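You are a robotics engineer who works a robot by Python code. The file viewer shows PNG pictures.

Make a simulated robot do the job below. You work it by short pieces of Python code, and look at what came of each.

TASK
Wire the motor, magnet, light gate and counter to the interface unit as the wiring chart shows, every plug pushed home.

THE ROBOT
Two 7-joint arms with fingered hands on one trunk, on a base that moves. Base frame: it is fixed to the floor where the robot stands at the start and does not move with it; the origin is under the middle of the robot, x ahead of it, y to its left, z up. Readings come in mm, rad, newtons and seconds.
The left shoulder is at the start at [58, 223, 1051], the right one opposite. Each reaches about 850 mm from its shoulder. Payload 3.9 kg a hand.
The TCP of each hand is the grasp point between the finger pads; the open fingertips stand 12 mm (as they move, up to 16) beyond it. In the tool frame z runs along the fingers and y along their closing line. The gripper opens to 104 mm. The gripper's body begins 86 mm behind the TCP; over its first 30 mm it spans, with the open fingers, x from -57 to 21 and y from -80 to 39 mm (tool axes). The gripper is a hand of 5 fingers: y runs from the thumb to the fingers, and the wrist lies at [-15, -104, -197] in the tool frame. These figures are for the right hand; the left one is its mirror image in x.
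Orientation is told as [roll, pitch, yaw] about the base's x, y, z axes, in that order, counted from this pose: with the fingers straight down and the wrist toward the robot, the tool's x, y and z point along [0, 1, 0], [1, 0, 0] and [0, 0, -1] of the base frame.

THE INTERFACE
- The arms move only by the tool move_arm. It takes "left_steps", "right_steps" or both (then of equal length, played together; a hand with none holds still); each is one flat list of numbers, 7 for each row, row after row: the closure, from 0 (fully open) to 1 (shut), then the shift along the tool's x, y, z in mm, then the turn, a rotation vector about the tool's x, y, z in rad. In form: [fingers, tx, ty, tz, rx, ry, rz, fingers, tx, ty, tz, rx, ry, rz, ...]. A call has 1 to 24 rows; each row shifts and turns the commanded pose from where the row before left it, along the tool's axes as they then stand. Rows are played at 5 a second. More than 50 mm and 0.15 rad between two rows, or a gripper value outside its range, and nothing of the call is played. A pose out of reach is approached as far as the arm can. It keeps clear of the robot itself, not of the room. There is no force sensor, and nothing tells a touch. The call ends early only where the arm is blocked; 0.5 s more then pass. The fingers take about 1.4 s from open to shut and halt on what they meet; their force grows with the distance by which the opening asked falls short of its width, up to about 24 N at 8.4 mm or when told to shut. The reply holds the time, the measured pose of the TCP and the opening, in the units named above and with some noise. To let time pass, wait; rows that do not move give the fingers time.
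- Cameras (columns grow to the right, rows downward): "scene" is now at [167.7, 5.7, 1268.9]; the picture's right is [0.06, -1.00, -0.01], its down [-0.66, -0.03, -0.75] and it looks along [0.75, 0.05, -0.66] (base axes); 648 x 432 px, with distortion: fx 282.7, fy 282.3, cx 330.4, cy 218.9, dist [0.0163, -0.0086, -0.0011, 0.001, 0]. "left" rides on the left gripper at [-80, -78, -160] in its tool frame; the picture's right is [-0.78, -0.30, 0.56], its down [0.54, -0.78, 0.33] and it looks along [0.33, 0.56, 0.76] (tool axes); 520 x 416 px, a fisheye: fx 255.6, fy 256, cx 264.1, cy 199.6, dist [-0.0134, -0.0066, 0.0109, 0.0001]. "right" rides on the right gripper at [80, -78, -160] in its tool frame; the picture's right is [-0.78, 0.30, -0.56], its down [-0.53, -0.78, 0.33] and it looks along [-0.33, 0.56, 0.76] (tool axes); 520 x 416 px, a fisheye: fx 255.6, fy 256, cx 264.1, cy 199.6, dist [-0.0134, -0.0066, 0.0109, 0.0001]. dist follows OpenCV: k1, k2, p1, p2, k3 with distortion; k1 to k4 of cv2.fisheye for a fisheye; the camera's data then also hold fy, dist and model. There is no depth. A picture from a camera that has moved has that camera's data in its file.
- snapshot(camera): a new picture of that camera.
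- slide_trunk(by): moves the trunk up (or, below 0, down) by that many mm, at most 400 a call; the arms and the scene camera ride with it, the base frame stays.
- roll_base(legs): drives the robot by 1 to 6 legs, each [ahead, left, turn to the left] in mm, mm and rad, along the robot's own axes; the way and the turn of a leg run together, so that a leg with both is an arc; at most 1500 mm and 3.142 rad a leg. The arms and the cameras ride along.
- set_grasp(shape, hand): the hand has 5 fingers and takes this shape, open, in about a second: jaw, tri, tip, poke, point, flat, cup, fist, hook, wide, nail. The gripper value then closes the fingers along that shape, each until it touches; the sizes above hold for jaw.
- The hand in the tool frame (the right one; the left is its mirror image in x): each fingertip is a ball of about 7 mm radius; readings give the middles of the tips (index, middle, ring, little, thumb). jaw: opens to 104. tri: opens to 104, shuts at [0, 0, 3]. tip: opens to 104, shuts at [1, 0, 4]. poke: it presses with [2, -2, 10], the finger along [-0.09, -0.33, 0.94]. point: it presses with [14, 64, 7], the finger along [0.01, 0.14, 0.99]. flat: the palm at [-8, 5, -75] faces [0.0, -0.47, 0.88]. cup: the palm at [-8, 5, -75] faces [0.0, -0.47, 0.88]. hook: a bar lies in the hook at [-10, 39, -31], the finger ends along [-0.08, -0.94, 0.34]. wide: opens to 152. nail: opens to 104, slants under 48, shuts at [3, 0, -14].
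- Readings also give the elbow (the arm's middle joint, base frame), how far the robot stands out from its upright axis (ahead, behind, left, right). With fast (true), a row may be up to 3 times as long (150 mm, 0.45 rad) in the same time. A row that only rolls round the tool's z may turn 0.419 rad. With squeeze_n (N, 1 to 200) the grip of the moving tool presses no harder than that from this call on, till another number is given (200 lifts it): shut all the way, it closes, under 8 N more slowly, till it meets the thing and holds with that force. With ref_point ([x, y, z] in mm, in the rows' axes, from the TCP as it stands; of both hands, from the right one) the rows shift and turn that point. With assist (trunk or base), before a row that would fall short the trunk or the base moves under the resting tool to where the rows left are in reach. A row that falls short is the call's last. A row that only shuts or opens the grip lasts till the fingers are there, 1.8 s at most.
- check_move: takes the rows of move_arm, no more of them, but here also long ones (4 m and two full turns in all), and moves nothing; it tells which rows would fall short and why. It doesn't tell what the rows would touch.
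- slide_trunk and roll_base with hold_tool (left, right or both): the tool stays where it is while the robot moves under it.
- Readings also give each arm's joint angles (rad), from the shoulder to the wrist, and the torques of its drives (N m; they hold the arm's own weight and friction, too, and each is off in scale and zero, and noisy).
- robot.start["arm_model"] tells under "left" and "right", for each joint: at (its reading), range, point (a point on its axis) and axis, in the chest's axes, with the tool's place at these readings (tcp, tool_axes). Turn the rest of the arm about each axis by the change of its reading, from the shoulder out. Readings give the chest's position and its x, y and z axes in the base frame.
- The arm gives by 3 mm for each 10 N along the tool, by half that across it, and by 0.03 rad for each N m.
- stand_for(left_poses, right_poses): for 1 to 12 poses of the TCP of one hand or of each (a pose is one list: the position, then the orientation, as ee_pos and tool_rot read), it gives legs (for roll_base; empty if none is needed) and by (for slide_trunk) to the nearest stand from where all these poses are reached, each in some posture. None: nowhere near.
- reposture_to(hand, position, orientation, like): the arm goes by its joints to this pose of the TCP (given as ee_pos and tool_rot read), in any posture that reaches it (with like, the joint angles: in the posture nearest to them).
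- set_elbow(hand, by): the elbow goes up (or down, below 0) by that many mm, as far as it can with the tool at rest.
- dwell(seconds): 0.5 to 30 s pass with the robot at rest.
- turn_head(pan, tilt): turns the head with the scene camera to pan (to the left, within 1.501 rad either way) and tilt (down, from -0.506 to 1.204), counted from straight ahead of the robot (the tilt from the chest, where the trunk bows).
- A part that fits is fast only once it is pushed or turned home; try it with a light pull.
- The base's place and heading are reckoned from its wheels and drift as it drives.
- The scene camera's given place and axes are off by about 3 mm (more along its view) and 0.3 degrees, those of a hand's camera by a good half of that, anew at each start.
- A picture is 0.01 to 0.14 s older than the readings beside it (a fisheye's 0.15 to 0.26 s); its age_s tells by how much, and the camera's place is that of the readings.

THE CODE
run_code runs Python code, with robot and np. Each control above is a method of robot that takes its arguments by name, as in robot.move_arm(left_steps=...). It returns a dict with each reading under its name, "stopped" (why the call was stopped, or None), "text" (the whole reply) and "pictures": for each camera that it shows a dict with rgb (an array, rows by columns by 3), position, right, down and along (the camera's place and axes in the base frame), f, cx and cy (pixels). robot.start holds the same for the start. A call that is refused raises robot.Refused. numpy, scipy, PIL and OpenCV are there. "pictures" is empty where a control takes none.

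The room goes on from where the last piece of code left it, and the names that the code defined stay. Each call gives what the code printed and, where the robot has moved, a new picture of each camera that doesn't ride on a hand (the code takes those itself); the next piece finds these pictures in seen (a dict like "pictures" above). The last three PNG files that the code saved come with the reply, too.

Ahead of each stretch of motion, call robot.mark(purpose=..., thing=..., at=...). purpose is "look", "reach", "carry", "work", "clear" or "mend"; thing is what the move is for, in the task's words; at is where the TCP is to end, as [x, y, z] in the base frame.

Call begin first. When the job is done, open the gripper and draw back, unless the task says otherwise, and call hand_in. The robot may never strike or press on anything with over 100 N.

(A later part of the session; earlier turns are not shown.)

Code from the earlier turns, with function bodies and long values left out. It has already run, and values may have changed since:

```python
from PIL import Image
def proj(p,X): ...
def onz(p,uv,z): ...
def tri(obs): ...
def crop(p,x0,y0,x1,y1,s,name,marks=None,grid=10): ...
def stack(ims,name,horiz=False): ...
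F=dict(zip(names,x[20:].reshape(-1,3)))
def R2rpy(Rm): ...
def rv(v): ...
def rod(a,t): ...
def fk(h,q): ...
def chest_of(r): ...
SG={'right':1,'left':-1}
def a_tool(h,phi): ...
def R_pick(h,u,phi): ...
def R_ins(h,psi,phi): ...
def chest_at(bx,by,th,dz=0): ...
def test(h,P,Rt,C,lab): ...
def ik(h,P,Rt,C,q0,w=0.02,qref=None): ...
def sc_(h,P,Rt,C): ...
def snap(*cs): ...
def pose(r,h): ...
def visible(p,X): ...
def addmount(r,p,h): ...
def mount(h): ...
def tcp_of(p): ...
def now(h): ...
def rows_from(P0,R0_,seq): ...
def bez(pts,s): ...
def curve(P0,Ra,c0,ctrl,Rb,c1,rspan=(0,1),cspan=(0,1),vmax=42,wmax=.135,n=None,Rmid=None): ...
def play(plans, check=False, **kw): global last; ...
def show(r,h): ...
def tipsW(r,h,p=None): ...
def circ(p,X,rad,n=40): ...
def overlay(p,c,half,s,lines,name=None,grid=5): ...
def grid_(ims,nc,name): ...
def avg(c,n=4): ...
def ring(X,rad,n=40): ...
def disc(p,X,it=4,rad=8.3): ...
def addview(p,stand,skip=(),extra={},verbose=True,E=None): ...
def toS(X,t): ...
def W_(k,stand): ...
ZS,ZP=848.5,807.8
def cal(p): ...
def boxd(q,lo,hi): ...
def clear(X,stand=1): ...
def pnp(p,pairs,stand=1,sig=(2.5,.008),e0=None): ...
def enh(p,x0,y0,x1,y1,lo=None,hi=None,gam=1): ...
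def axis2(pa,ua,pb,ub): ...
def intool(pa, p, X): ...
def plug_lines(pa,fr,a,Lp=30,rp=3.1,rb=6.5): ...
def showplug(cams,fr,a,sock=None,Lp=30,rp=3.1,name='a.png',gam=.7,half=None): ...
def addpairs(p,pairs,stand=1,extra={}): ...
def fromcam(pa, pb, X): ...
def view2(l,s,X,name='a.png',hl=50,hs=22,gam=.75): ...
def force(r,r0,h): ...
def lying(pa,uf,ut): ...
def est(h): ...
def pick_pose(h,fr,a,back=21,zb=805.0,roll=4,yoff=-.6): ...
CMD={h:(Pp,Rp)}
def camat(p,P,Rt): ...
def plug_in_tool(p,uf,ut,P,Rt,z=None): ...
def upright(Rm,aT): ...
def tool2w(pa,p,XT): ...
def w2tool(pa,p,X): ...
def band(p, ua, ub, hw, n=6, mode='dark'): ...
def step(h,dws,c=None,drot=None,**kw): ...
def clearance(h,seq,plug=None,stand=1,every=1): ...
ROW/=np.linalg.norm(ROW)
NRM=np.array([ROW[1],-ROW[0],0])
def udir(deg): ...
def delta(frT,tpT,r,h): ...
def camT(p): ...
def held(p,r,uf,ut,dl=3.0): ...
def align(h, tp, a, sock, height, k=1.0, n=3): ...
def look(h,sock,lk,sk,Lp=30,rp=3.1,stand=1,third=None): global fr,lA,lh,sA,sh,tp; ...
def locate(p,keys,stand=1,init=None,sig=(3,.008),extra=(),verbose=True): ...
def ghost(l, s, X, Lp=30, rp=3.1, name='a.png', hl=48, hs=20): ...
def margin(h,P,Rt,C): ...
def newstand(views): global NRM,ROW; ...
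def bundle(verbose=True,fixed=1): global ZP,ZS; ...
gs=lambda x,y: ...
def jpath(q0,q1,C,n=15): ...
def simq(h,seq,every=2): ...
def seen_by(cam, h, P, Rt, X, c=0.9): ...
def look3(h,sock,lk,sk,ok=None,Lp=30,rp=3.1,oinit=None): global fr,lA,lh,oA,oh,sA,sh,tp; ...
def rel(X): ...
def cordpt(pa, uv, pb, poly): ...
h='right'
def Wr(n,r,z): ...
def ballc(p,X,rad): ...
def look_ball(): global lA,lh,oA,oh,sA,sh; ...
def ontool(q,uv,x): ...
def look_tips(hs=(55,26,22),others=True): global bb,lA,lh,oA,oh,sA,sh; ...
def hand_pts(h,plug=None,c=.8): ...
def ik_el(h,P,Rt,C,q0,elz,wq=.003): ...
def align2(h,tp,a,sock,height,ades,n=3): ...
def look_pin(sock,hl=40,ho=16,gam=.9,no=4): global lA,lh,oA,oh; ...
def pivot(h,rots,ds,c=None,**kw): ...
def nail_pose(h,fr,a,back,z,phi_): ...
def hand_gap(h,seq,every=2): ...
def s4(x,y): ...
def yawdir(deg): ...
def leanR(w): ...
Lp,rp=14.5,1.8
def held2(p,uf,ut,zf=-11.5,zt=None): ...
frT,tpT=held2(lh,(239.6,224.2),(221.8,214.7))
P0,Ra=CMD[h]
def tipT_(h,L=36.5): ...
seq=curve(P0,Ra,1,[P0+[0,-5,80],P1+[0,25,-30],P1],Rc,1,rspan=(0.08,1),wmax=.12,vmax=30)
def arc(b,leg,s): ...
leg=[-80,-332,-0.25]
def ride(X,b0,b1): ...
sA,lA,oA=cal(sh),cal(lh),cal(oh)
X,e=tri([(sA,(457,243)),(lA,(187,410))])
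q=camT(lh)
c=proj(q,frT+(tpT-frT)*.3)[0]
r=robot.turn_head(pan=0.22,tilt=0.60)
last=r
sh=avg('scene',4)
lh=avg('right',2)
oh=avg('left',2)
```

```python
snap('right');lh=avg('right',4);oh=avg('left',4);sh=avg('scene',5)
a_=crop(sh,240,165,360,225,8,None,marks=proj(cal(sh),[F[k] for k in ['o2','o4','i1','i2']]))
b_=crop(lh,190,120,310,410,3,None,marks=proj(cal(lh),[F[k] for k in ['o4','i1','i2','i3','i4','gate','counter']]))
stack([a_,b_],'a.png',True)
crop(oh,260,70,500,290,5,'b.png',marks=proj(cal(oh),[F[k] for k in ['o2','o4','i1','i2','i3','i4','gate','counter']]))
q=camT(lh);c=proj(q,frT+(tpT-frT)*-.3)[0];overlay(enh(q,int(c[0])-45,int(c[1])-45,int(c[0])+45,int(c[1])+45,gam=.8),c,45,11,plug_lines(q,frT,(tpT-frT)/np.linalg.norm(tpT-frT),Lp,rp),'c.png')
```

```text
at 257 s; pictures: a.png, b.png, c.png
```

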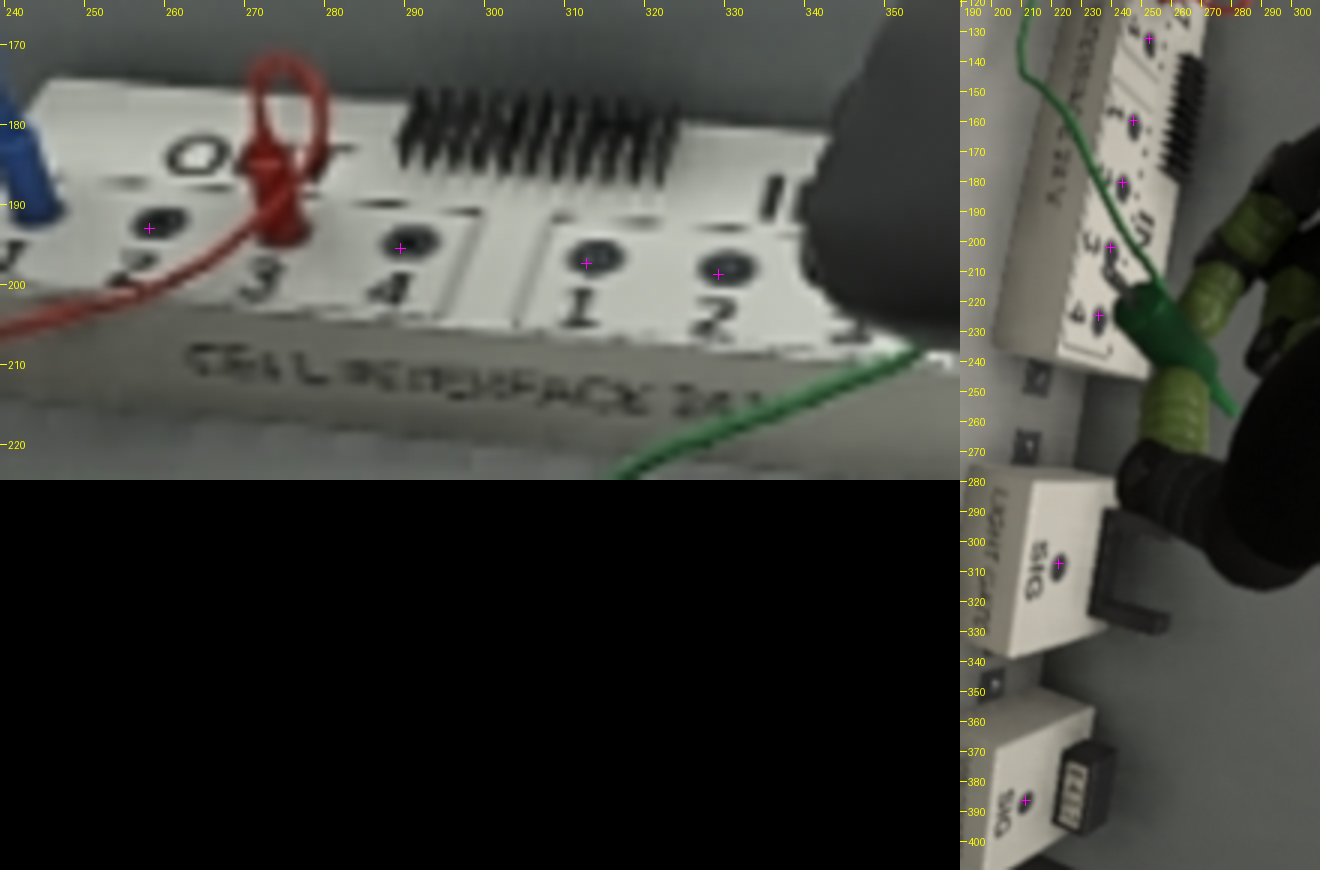

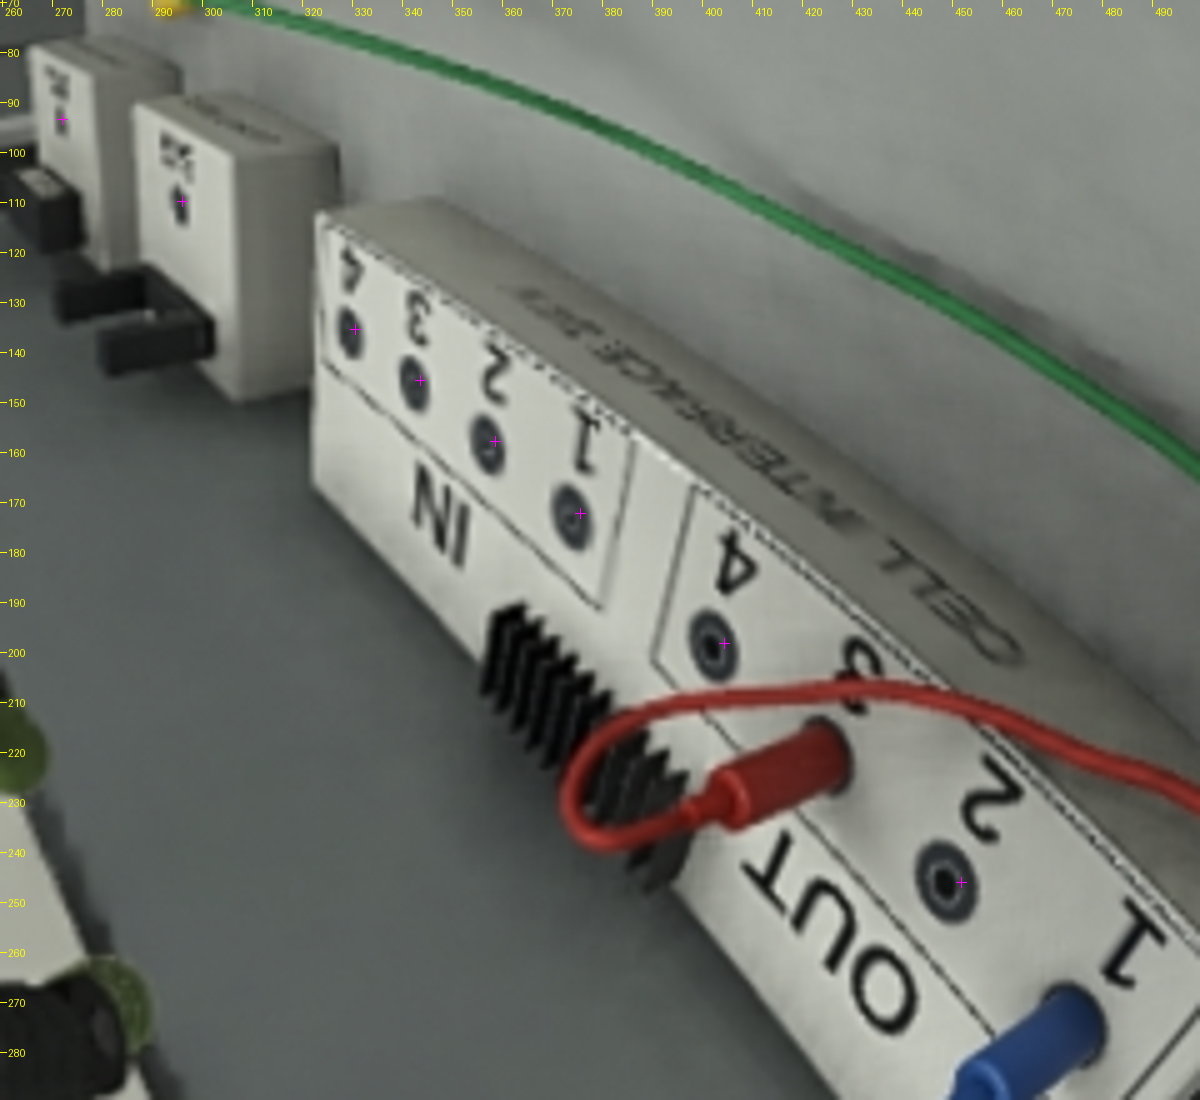

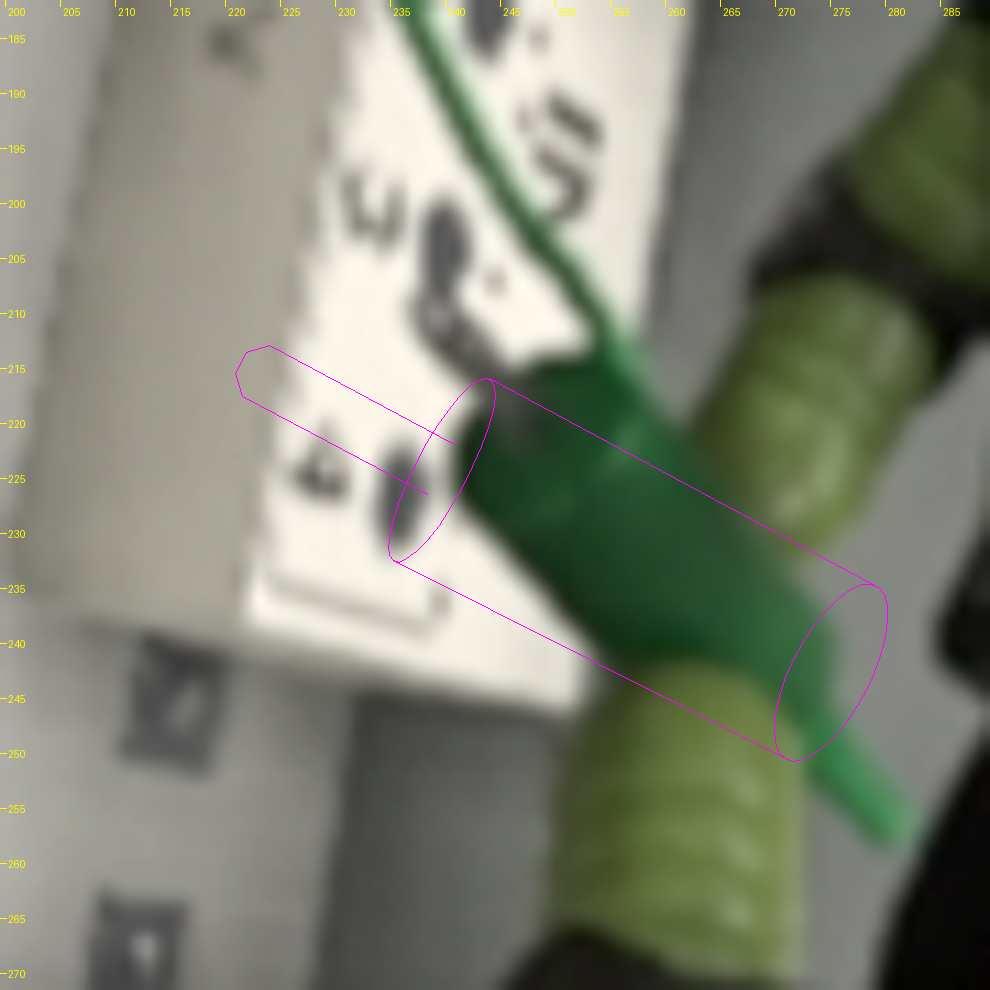

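```python
newstand([(sh,['o2','o4','i1','i2'],[('o2',(259.5,192.3),.4),('o4',(290.8,194.8),.4),('i1',(313.8,196.7),.4),('i2',(330.4,198),.4)]),
          (oh,['o2','o4','i1','i2','i3','i4','gate','counter'],[('o2',(448.7,245.8),.5),('o4',(402,198.5),.5),('i4',(329.5,136),.5),('gate',(295,110.5),.5)]),
          (lh,['i1','i4','gate','counter'],[('i1',(247.5,162),.5),('i4',(236,226.5),.5),('gate',(222,308.5),.5),('counter',(211,387.2),.5)])])
sA,lA,oA=cal(sh),cal(lh),cal(oh)
a_=crop(enh(sh,355,195,395,245,gam=.7),355,195,395,245,18,None,grid=5)
b_=crop(enh(oh,195,0,245,50,gam=.6),195,0,245,50,18,None,grid=5)
stack([a_,b_],'a.png',True)
crop(enh(sh,165,195,235,240,gam=.9),165,195,235,240,16,'b.png',grid=5)
print({k:F[k].round(1) for k in ['o4','i2','i4','gate','counter']},NRM,ROW)
```

```text
scene d [-0.37  0.67 -0.63 -1.16 -3.51  0.11] {'o2': [-0.0, -0.1], 'o4': [0.1, 0.1], 'i1': [-0.0, 0.1], 'i2': [0.0, -0.1]}
left d [ 0.57 -0.37 -3.69  0.08  0.74 -1.41] {'o2': [-0.0, 0.1], 'o4': [-0.0, -0.2], 'i1': [0.0, 0.0], 'i2': [0.0, -0.0], 'i3': [0.0, 0.0], 'i4': [0.0, 0.0], 'gate': [-0.1, 0.0]}
right d [-0.09 -2.16 -1.34  3.02 -0.62 -1.03] {'i1': [0.1, -0.0], 'i4': [-0.5, 0.0], 'gate': [0.0, -0.1], 'counter': [0.0, 0.0]}
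cost 44.925281883801674
{'scene': array([ 1.66,  0.26,  8.4 , -0.24, -0.3 ,  0.11]), 'left': array([ 1.36,  2.4 ,  0.48, -0.09,  0.11, -0.19]), 'right': array([ 0.49,  2.84, -1.64, -0.11, -0.02,  0.02])} {0: array([-3.4 , -2.37, -6.59]), 1: array([0., 0., 0.]), 10: array([-4.64, -2.62, -4.67]), 11: array([-2.83,  2.16,  1.39])} 847.1790075179686 806.5994384697013
scene [ 0.07 -0.01  0.    0.02  0.09  0.03]
left [ 0.09  0.06 -0.24  0.26 -0.   -0.02]
right [ 0.01 -0.08 -0.03  0.44 -0.06 -0.47]
{'o4': array([804.1,  38.9, 847.2]), 'i2': array([809.2, -55.9, 847.1]), 'i4': array([ 813.5, -133.6,  847.2]), 'gate': array([ 821.3, -273.4,  847.2]), 'counter': array([ 830.1, -428. ,  847.2])} [1.   0.05 0.  ] [-0.05  1.    0.  ]
at 257 s; pictures: a.png, b.png
```

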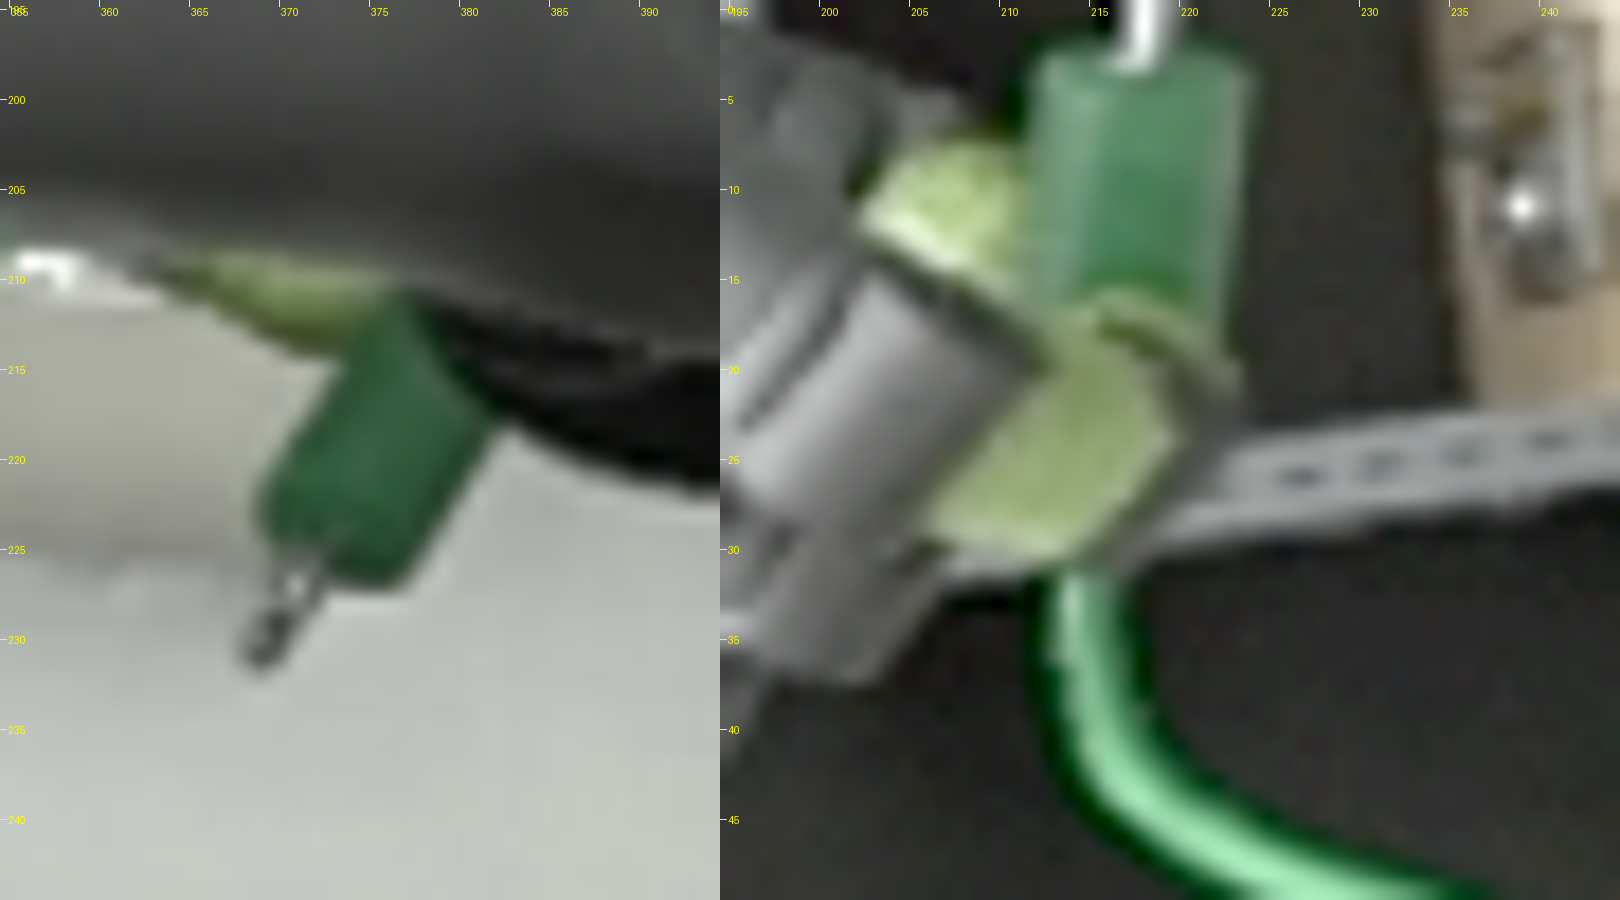

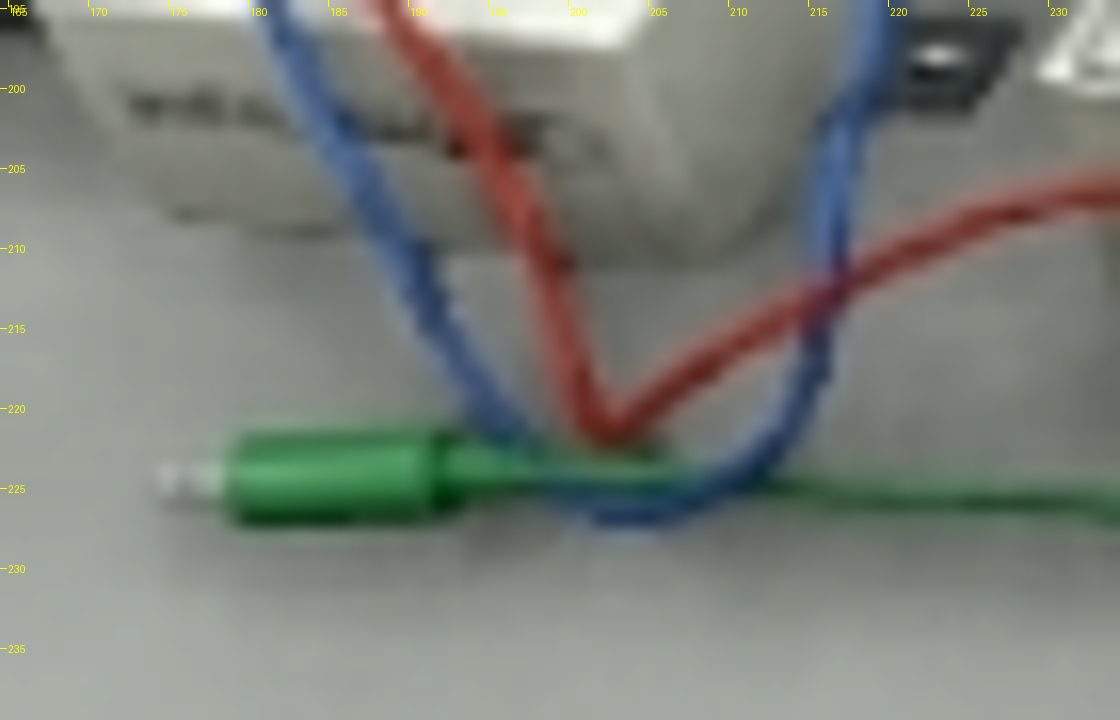

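```python
f1,e1=tri([(lA,(247.7,220.5)),(sA,(372.6,224.2)),(oA,(217.7,3.2))]);t1,e2=tri([(lA,(238.7,209.5)),(sA,(368.7,230.8))]);print(f1,e1,t1,e2,np.linalg.norm(t1-f1))
tl,e3=tri([(lA,(279.5,256.5)),(oA,(215,34))]);print(tl,e3)
print('tool',w2tool(lA,lh,f1),w2tool(lA,lh,t1),w2tool(lA,lh,tl),'axis',(t1-f1)/np.linalg.norm(t1-f1))
print('far',onz(sA,(179,224.5),ZP),onz(sA,(192,224.3),ZP))
for uv in [(250,225.3),(280,225.5),(305,225.5)]: print(onz(sA,uv,802))
print(last['right_fingertips'])
CMD['right']=est('right');CMD['left']=est('left');print(CMD)
```

```text
[ 600.53 -169.44  987.74] [array([ 0.5, -0.5]), array([0.3, 0.1]), array([ 0.1, -0. ])] [ 589.64 -165.44  985.4 ] [array([-0.2, -0.4]), array([ 0.2, -0.1])] 11.834001257088216
[ 644.05 -186.74  995.89] [array([-1.6, -0.4]), array([-0.9,  0.5])]
tool [ 22.84  -0.67 -20.99] [ 33.67  -0.53 -25.77] [-20.1   -2.48  -0.65] axis [-0.92  0.34 -0.2 ]
far [698.14 286.52 806.6 ] [704.62 256.1  806.6 ]
[731.53 121.69 802.  ]
[744.19  51.67 802.  ]
[755.13  -5.88 802.  ]
[[4.4, 11.0, -14.2], [-9.0, -2.0, -58.7], [-25.2, -5.5, -65.3], [-36.8, -5.7, -70.8], [2.6, -13.3, -15.5]]
{'left': (array([ 776.02,   61.25, 1009.57]), array([[ 0.55, -0.24,  0.8 ],
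       [-0.14, -0.97, -0.19],
       [ 0.82, -0.01, -0.57]])), 'right': (array([ 629.92, -180.05,  984.33]), array([[-0.77,  0.33,  0.54],
       [ 0.27,  0.94, -0.19],
       [-0.58, -0.  , -0.82]]))}
at 257 s; pictures: none, as the robot has not moved
```

```python
frT=np.array([22.8,-.7,-21.]);tpT=frT+14.5*np.array([.9,.04,-.43])
h='right';P0,Ra=CMD[h]
for psi,P1 in [(-30,np.array([745,-225,945.])),(-40,np.array([745,-225,945.]))]:
    Rc=R_ins(h,np.radians(psi),np.radians(78))
    seq=curve(P0,Ra,1,[np.array([690,-185,960.]),P1],Rc,1,rspan=(0,.9),vmax=22,wmax=.10)
    print(len(seq),play({h:(P0,Ra,seq)},check=True));simq(h,seq,3);clearance(h,seq,tpT,every=3);print(hand_gap(h,seq))
```

```text
11 every row is in reach
right fingertips at the last pose, as now bent (base frame): [[738.0, -208.0, 945.0], [698.0, -201.0, 965.0], [694.0, -202.0, 982.0], [691.0, -201.0, 995.0], [724.0, -227.0, 946.0]]
0 [ 1.98  0.43 -1.5   2.08  1.03 -1.26  0.34] 0.0 [ 509. -543. 1131.]
3 [ 1.97  0.37 -1.64  2.08  0.72 -1.34  0.4 ] 0.0 [ 517. -524. 1126.]
6 [ 1.94  0.31 -1.79  2.05  0.41 -1.43  0.43] 0.0 [ 524. -508. 1115.]
9 [ 1.9   0.3  -1.92  1.98  0.18 -1.47  0.46] 0.0 [ 527. -503. 1102.]
10 [ 1.9   0.31 -1.93  1.97  0.17 -1.45  0.46] 0.0 [ 527. -506. 1102.]
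0 [ 635. -181.  982.] 1.0 [(178.0, 'pin', 'table'), (181.4, 'ipT', 'table'), (182.8, 'tipI', 'table')]
3 [ 672. -188.  968.] 1.0 [(152.7, 'pin', 'table'), (161.9, 'dipI', 'iface'), (163.3, 'tipI', 'iface')]
6 [ 708. -202.  956.] 1.0 [(127.8, 'dipI', 'iface'), (129.9, 'pin', 'table'), (130.7, 'tipI', 'iface')]
9 [ 740. -222.  946.] 1.0 [(86.8, 'cam', 'table'), (99.4, 'pin', 'gate'), (103.8, 'dipI', 'iface')]
10 [ 745. -225.  945.] 1.0 [(83.7, 'cam', 'table'), (94.7, 'pin', 'gate'), (101.2, 'pipI', 'iface')]
[165, 157, 156, 162, 172, 179]
11 every row is in reach
right fingertips at the last pose, as now bent (base frame): [[741.0, -207.0, 945.0], [703.0, -193.0, 965.0], [699.0, -194.0, 982.0], [696.0, -192.0, 995.0], [724.0, -223.0, 946.0]]
0 [ 1.98  0.42 -1.5   2.07  1.03 -1.27  0.35] 0.0 [ 509. -542. 1132.]
3 [ 1.99  0.32 -1.65  2.05  0.74 -1.41  0.44] 0.0 [ 520. -510. 1133.]
6 [ 1.97  0.22 -1.81  1.98  0.49 -1.55  0.5 ] 0.0 [ 528. -479. 1126.]
9 [ 1.94  0.16 -1.95  1.88  0.31 -1.63  0.54] 0.0 [ 532. -460. 1116.]
10 [ 1.94  0.17 -1.96  1.87  0.3  -1.61  0.54] 0.0 [ 532. -464. 1115.]
0 [ 635. -181.  982.] 1.0 [(178.0, 'pin', 'table'), (181.5, 'ipT', 'table'), (182.8, 'tipI', 'table')]
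3 [ 672. -188.  968.] 1.0 [(152.8, 'pin', 'table'), (160.4, 'dipI', 'iface'), (162.6, 'tipI', 'iface')]
6 [ 707. -202.  956.] 1.0 [(125.6, 'dipI', 'iface'), (129.5, 'tipI', 'iface'), (130.1, 'pin', 'table')]
9 [ 740. -221.  946.] 1.0 [(83.2, 'cam', 'table'), (98.6, 'pin', 'gate'), (100.3, 'pipI', 'iface')]
10 [ 745. -225.  945.] 1.0 [(80.0, 'cam', 'table'), (93.5, 'pin', 'gate'), (97.5, 'pipI', 'iface')]
[165, 155, 153, 157, 162, 169]
at 257 s; pictures: scene
```

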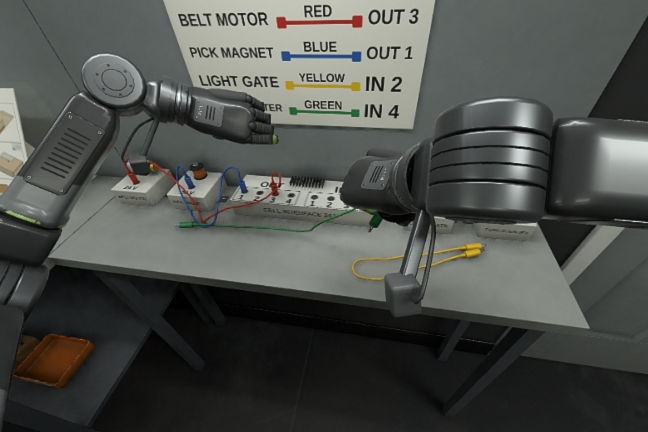

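```python
P1=np.array([745,-230,945.]);Rc=R_ins(h,np.radians(-32),np.radians(78))
seq=curve(P0,Ra,1,[np.array([690,-185,960.]),P1],Rc,1,rspan=(0,.9),vmax=22,wmax=.10)
robot.mark(purpose='carry',thing='green plug to the turn counter',at=[835,-432,888])
r=play({h:(P0,Ra,seq)});CMD[h]=seq[-1][:2];show(r,h)
def look_carry():
    global lh,oh,sh,lA,oA,sA
    o='left' if h=='right' else 'right'
    snap(h);lh,oh,sh=avg(h,3),avg(o,3),avg('scene',3);lA,oA,sA=cal(lh),cal(oh),cal(sh)
    q=camT(lh);c=proj(q,np.array([12*SG[h],-1,-14]))[0]
    a_=overlay(enh(q,int(c[0])-50,int(c[1])-50,int(c[0])+50,int(c[1])+50,gam=.8),c,50,9,plug_lines(q,frT,(tpT-frT)/np.linalg.norm(tpT-frT),Lp,rp))
    c=proj(oA,tool2w(lA,lh,np.array([12*SG[h],-1,-14])))[0];c=np.clip(c,40,[480,376])
    b_=overlay(enh(oA,int(c[0])-40,int(c[1])-40,int(c[0])+40,int(c[1])+40,gam=.7),c,40,11,[])
    stack([a_,b_],'a.png',True)
look_carry()
crop(sh,150,150,450,280,6,'b.png')
stack([Image.fromarray(lh['rgb']).resize((936,749),Image.LANCZOS),Image.fromarray(oh['rgb']).resize((936,749),Image.LANCZOS)],'c.png',True)
```

```text
t 259.7 right pos [745.6, -228.2, 946.3] rot [-1.362, -0.001, 1.012] w 10.2 tips [4.4, 11.0, -14.2] [2.2, -14.0, -15.3] 
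 q [1.918, 0.29, -1.929, 1.97, 0.195, -1.496, 0.468] tau [16.19, 0.4, 5.79, -1.44, -1.02, -0.56, 0.14] el [527.1, -504.3, 1103.9] chest [174.3, -206.4, 1058.6]
at 260 s; pictures: scene, a.png, b.png, c.png
```

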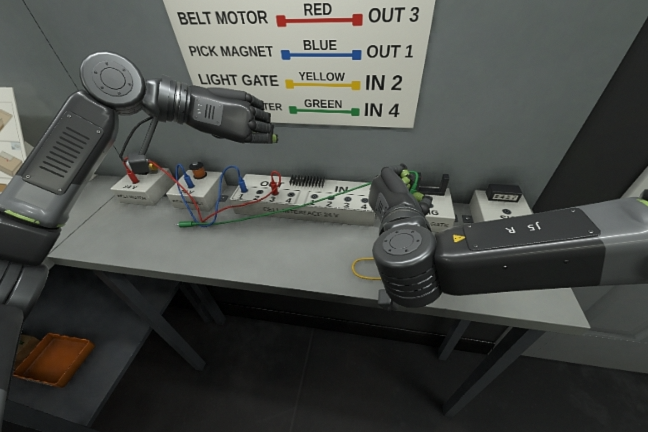

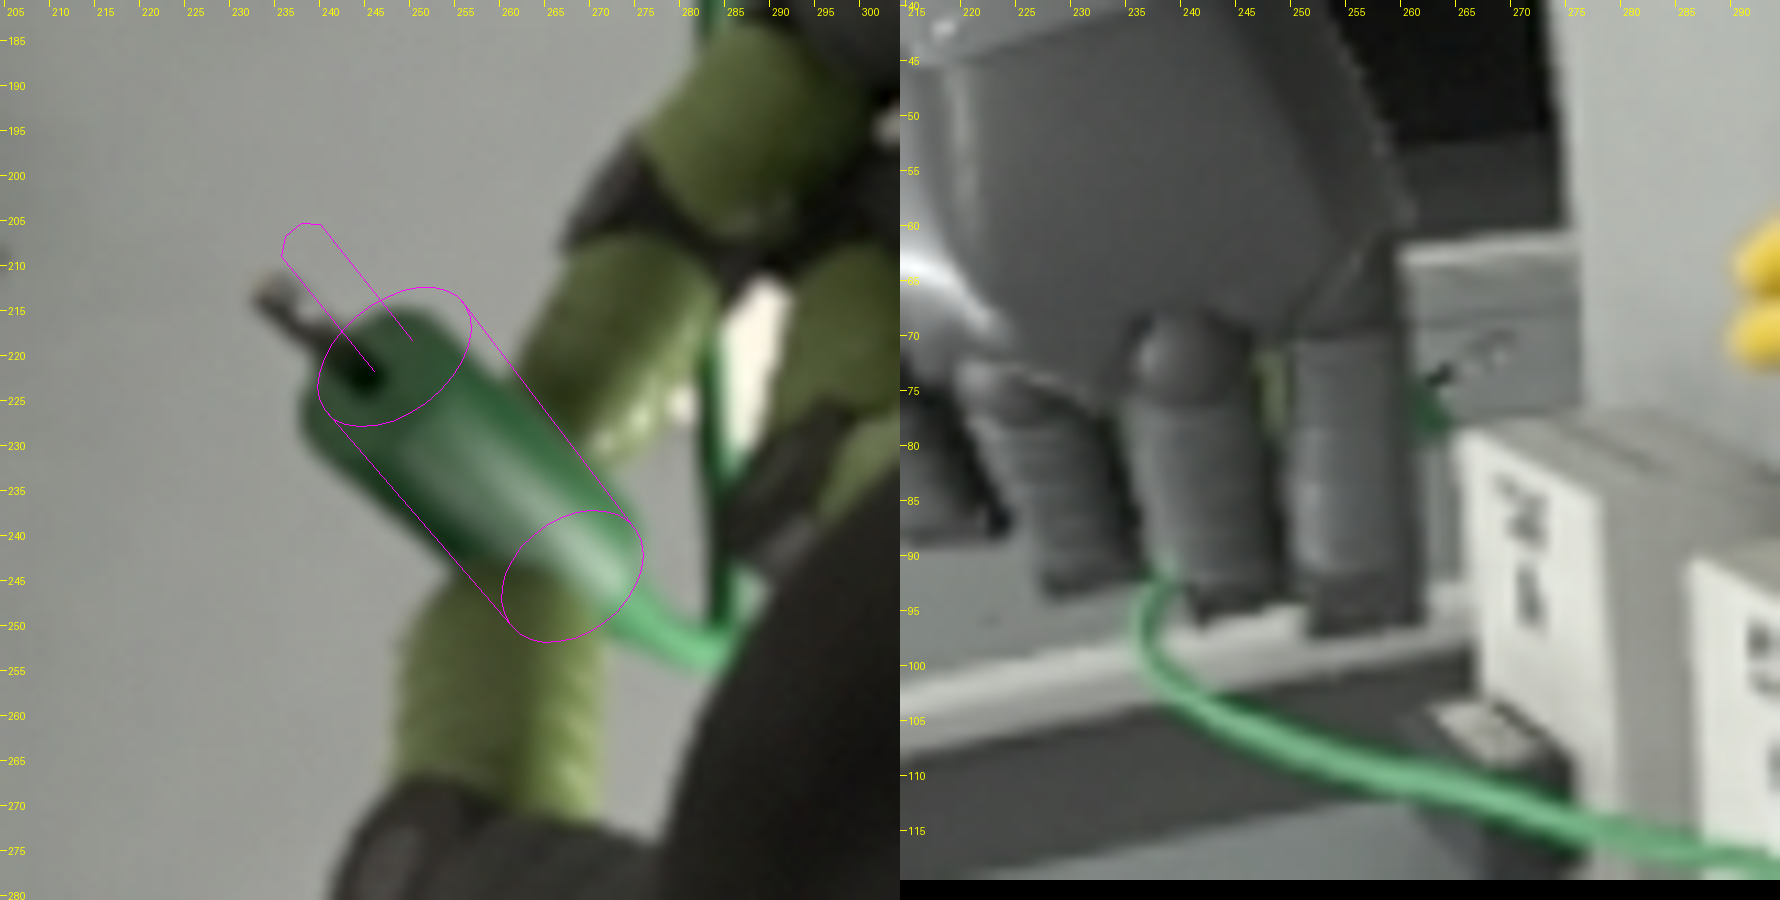

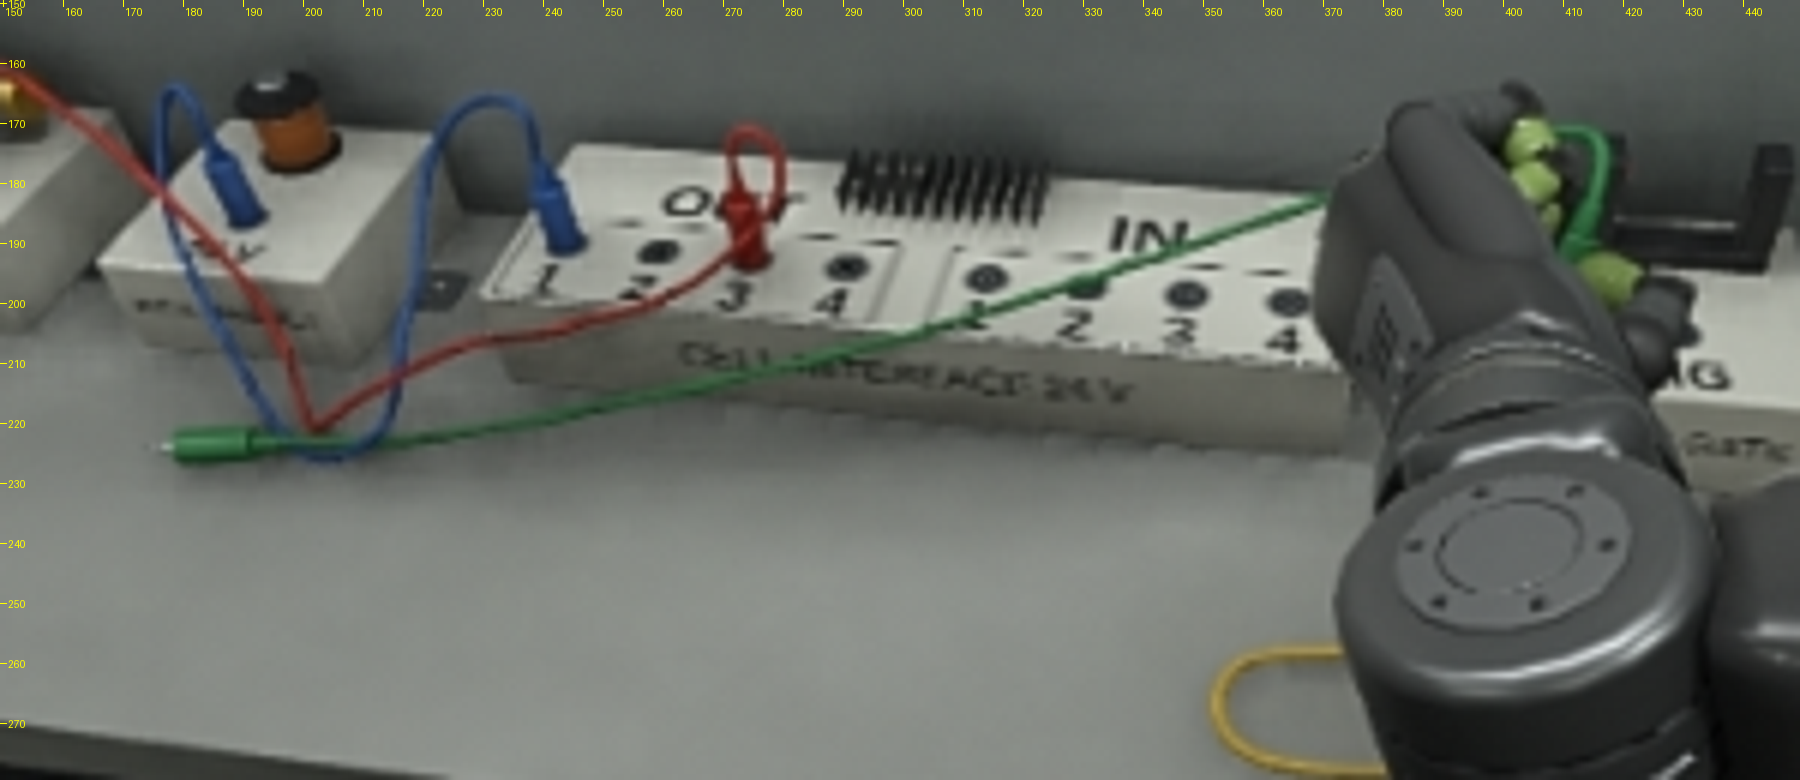

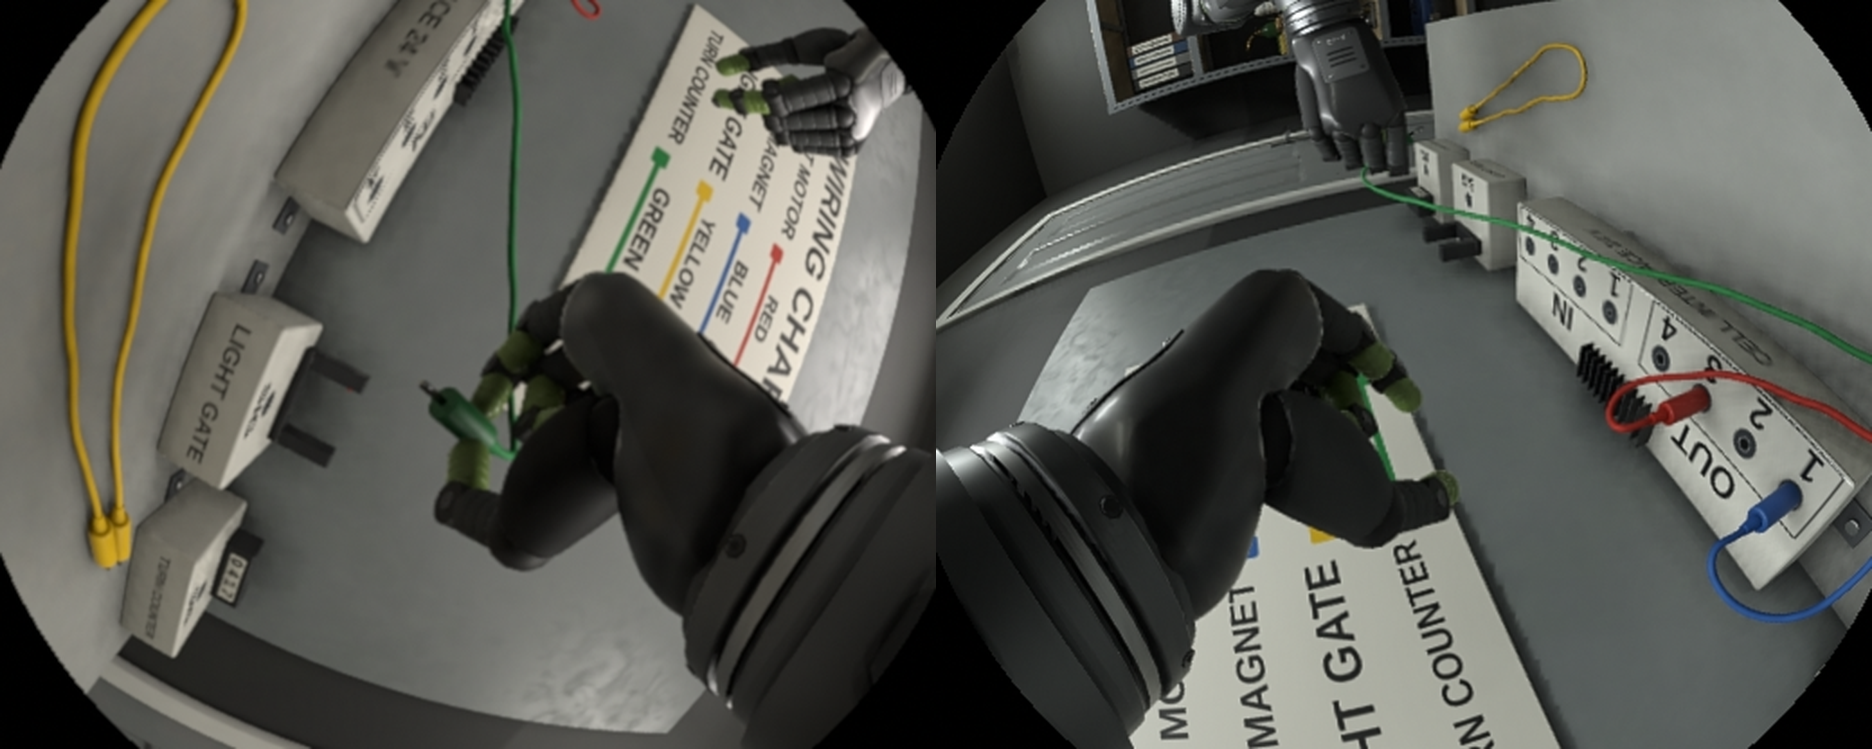

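```python
P0,Ra=CMD[h];P1=np.array([772,-325,940.]);Rc=R_ins(h,np.radians(-34),np.radians(78))
seq=curve(P0,Ra,1,[P1],Rc,1,vmax=12)
r=play({h:(P0,Ra,seq)});CMD[h]=seq[-1][:2];show(r,h)
look_carry()
crop(sh,150,150,480,280,5.5,'b.png')
```

```text
t 262.5 right pos [771.1, -323.9, 941.5] rot [-1.368, 0.001, 0.976] w 10.3 tips [4.4, 11.0, -14.2] [2.2, -14.0, -15.3] 
 q [1.932, 0.548, -2.002, 2.025, 0.099, -1.335, 0.464] tau [15.57, -1.01, 6.42, -1.54, -1.17, -0.71, 0.11] el [497.8, -583.2, 1107.5] chest [173.9, -206.0, 1060.3]
at 263 s; pictures: scene, a.png, b.png
```

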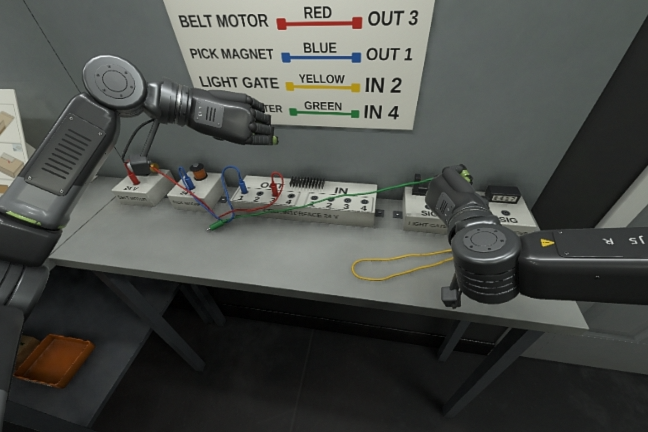

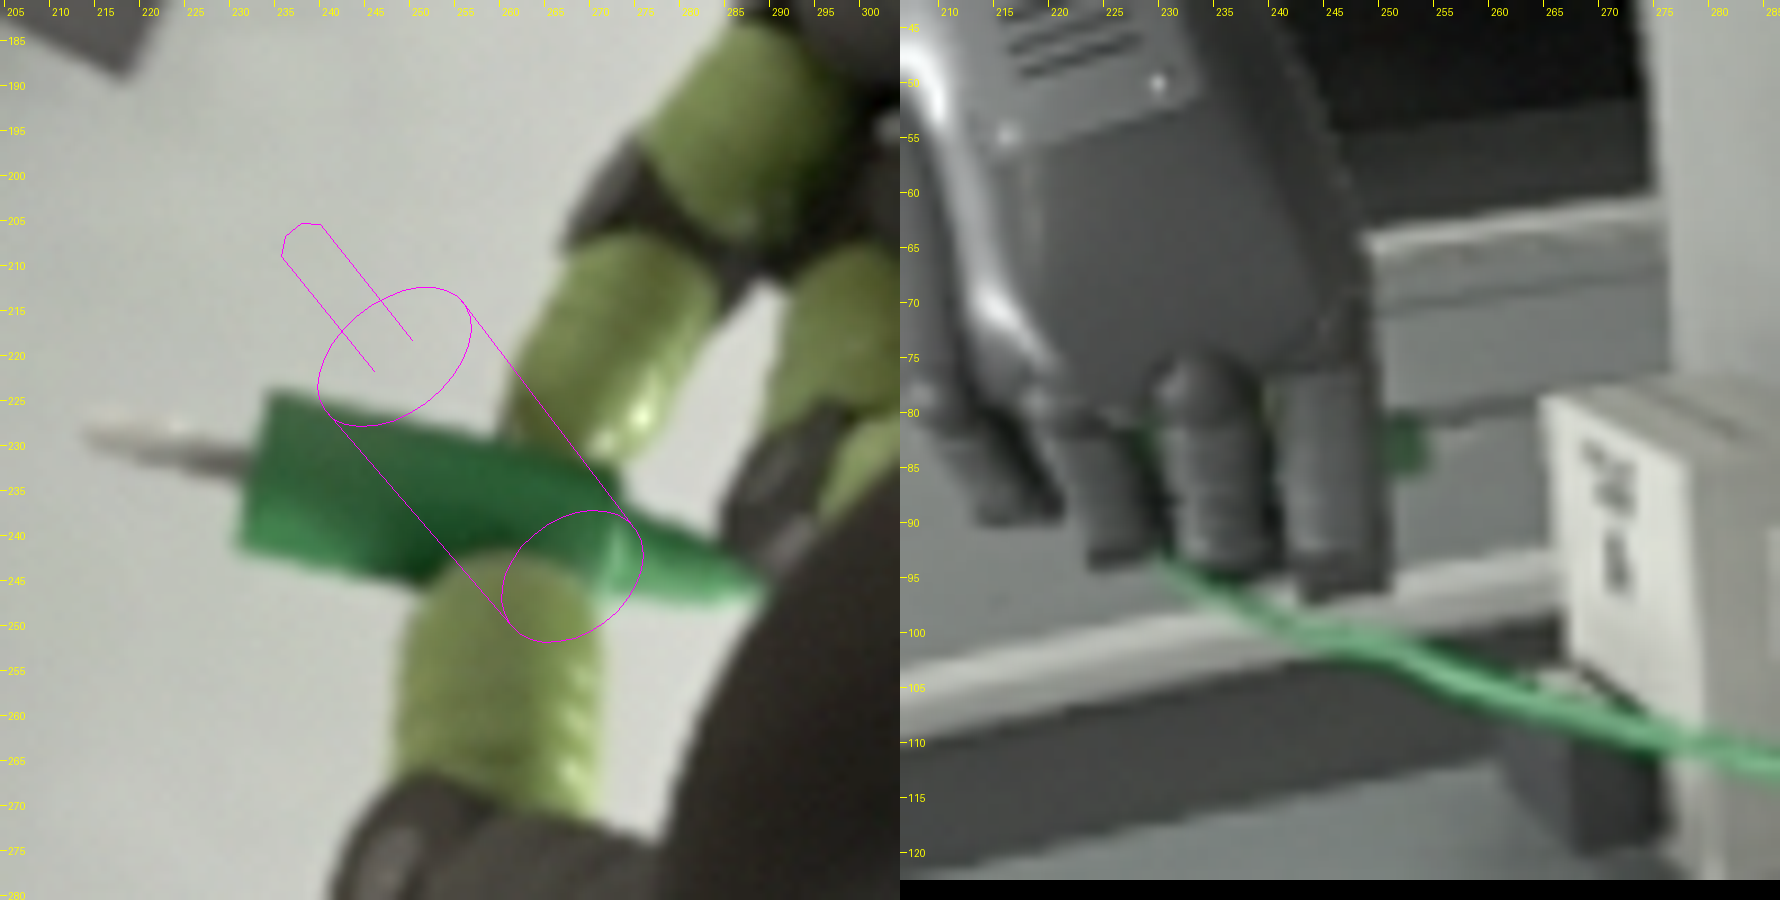

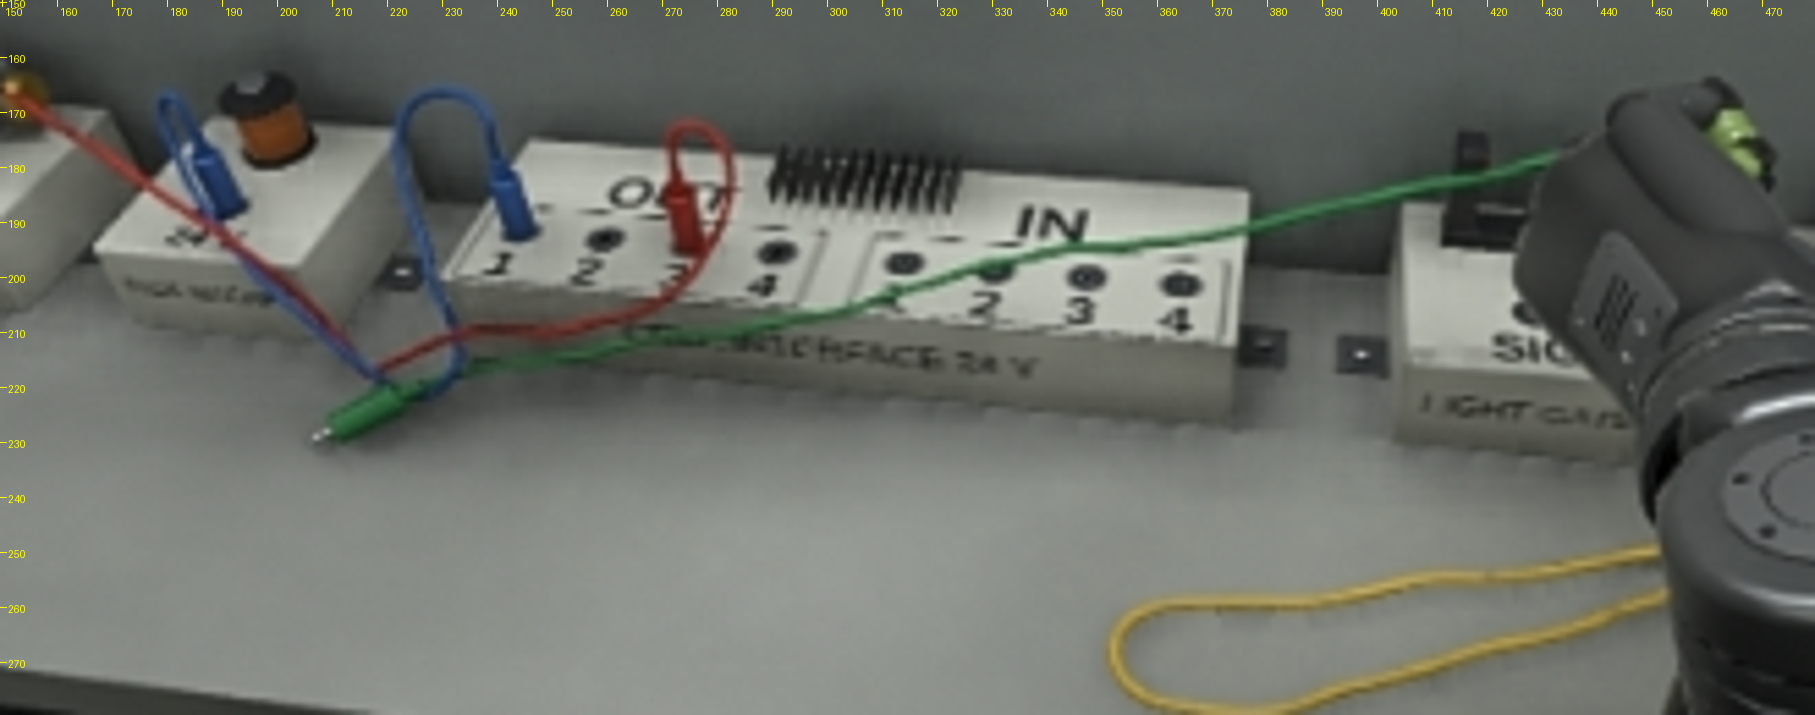

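```python
sh=avg('scene',8);sA=cal(sh)
crop(enh(sh,185,190,255,240,gam=.9),185,190,255,240,22,'a.png',grid=5)
Image.fromarray(oh['rgb']).resize((1040,832),Image.LANCZOS).save('b.png')
Image.fromarray(lh['rgb']).resize((1040,832),Image.LANCZOS).save('c.png')
print(onz(sA,(210.5,227),ZP),onz(sA,(222,221.7),ZP+5),sA['position'])
print(proj(oA,[onz(sA,(222,221.7),ZP+5)]),proj(lA,[onz(sA,(222,221.7),ZP+5)]))
```

```text
[706.37 209.1  806.6 ] [723.35 187.04 811.6 ] [ 321.59 -185.49 1264.58]
[[559.12 227.3 ]] [[ 353.7  -132.61]]
at 263 s; pictures: a.png, b.png, c.png
```

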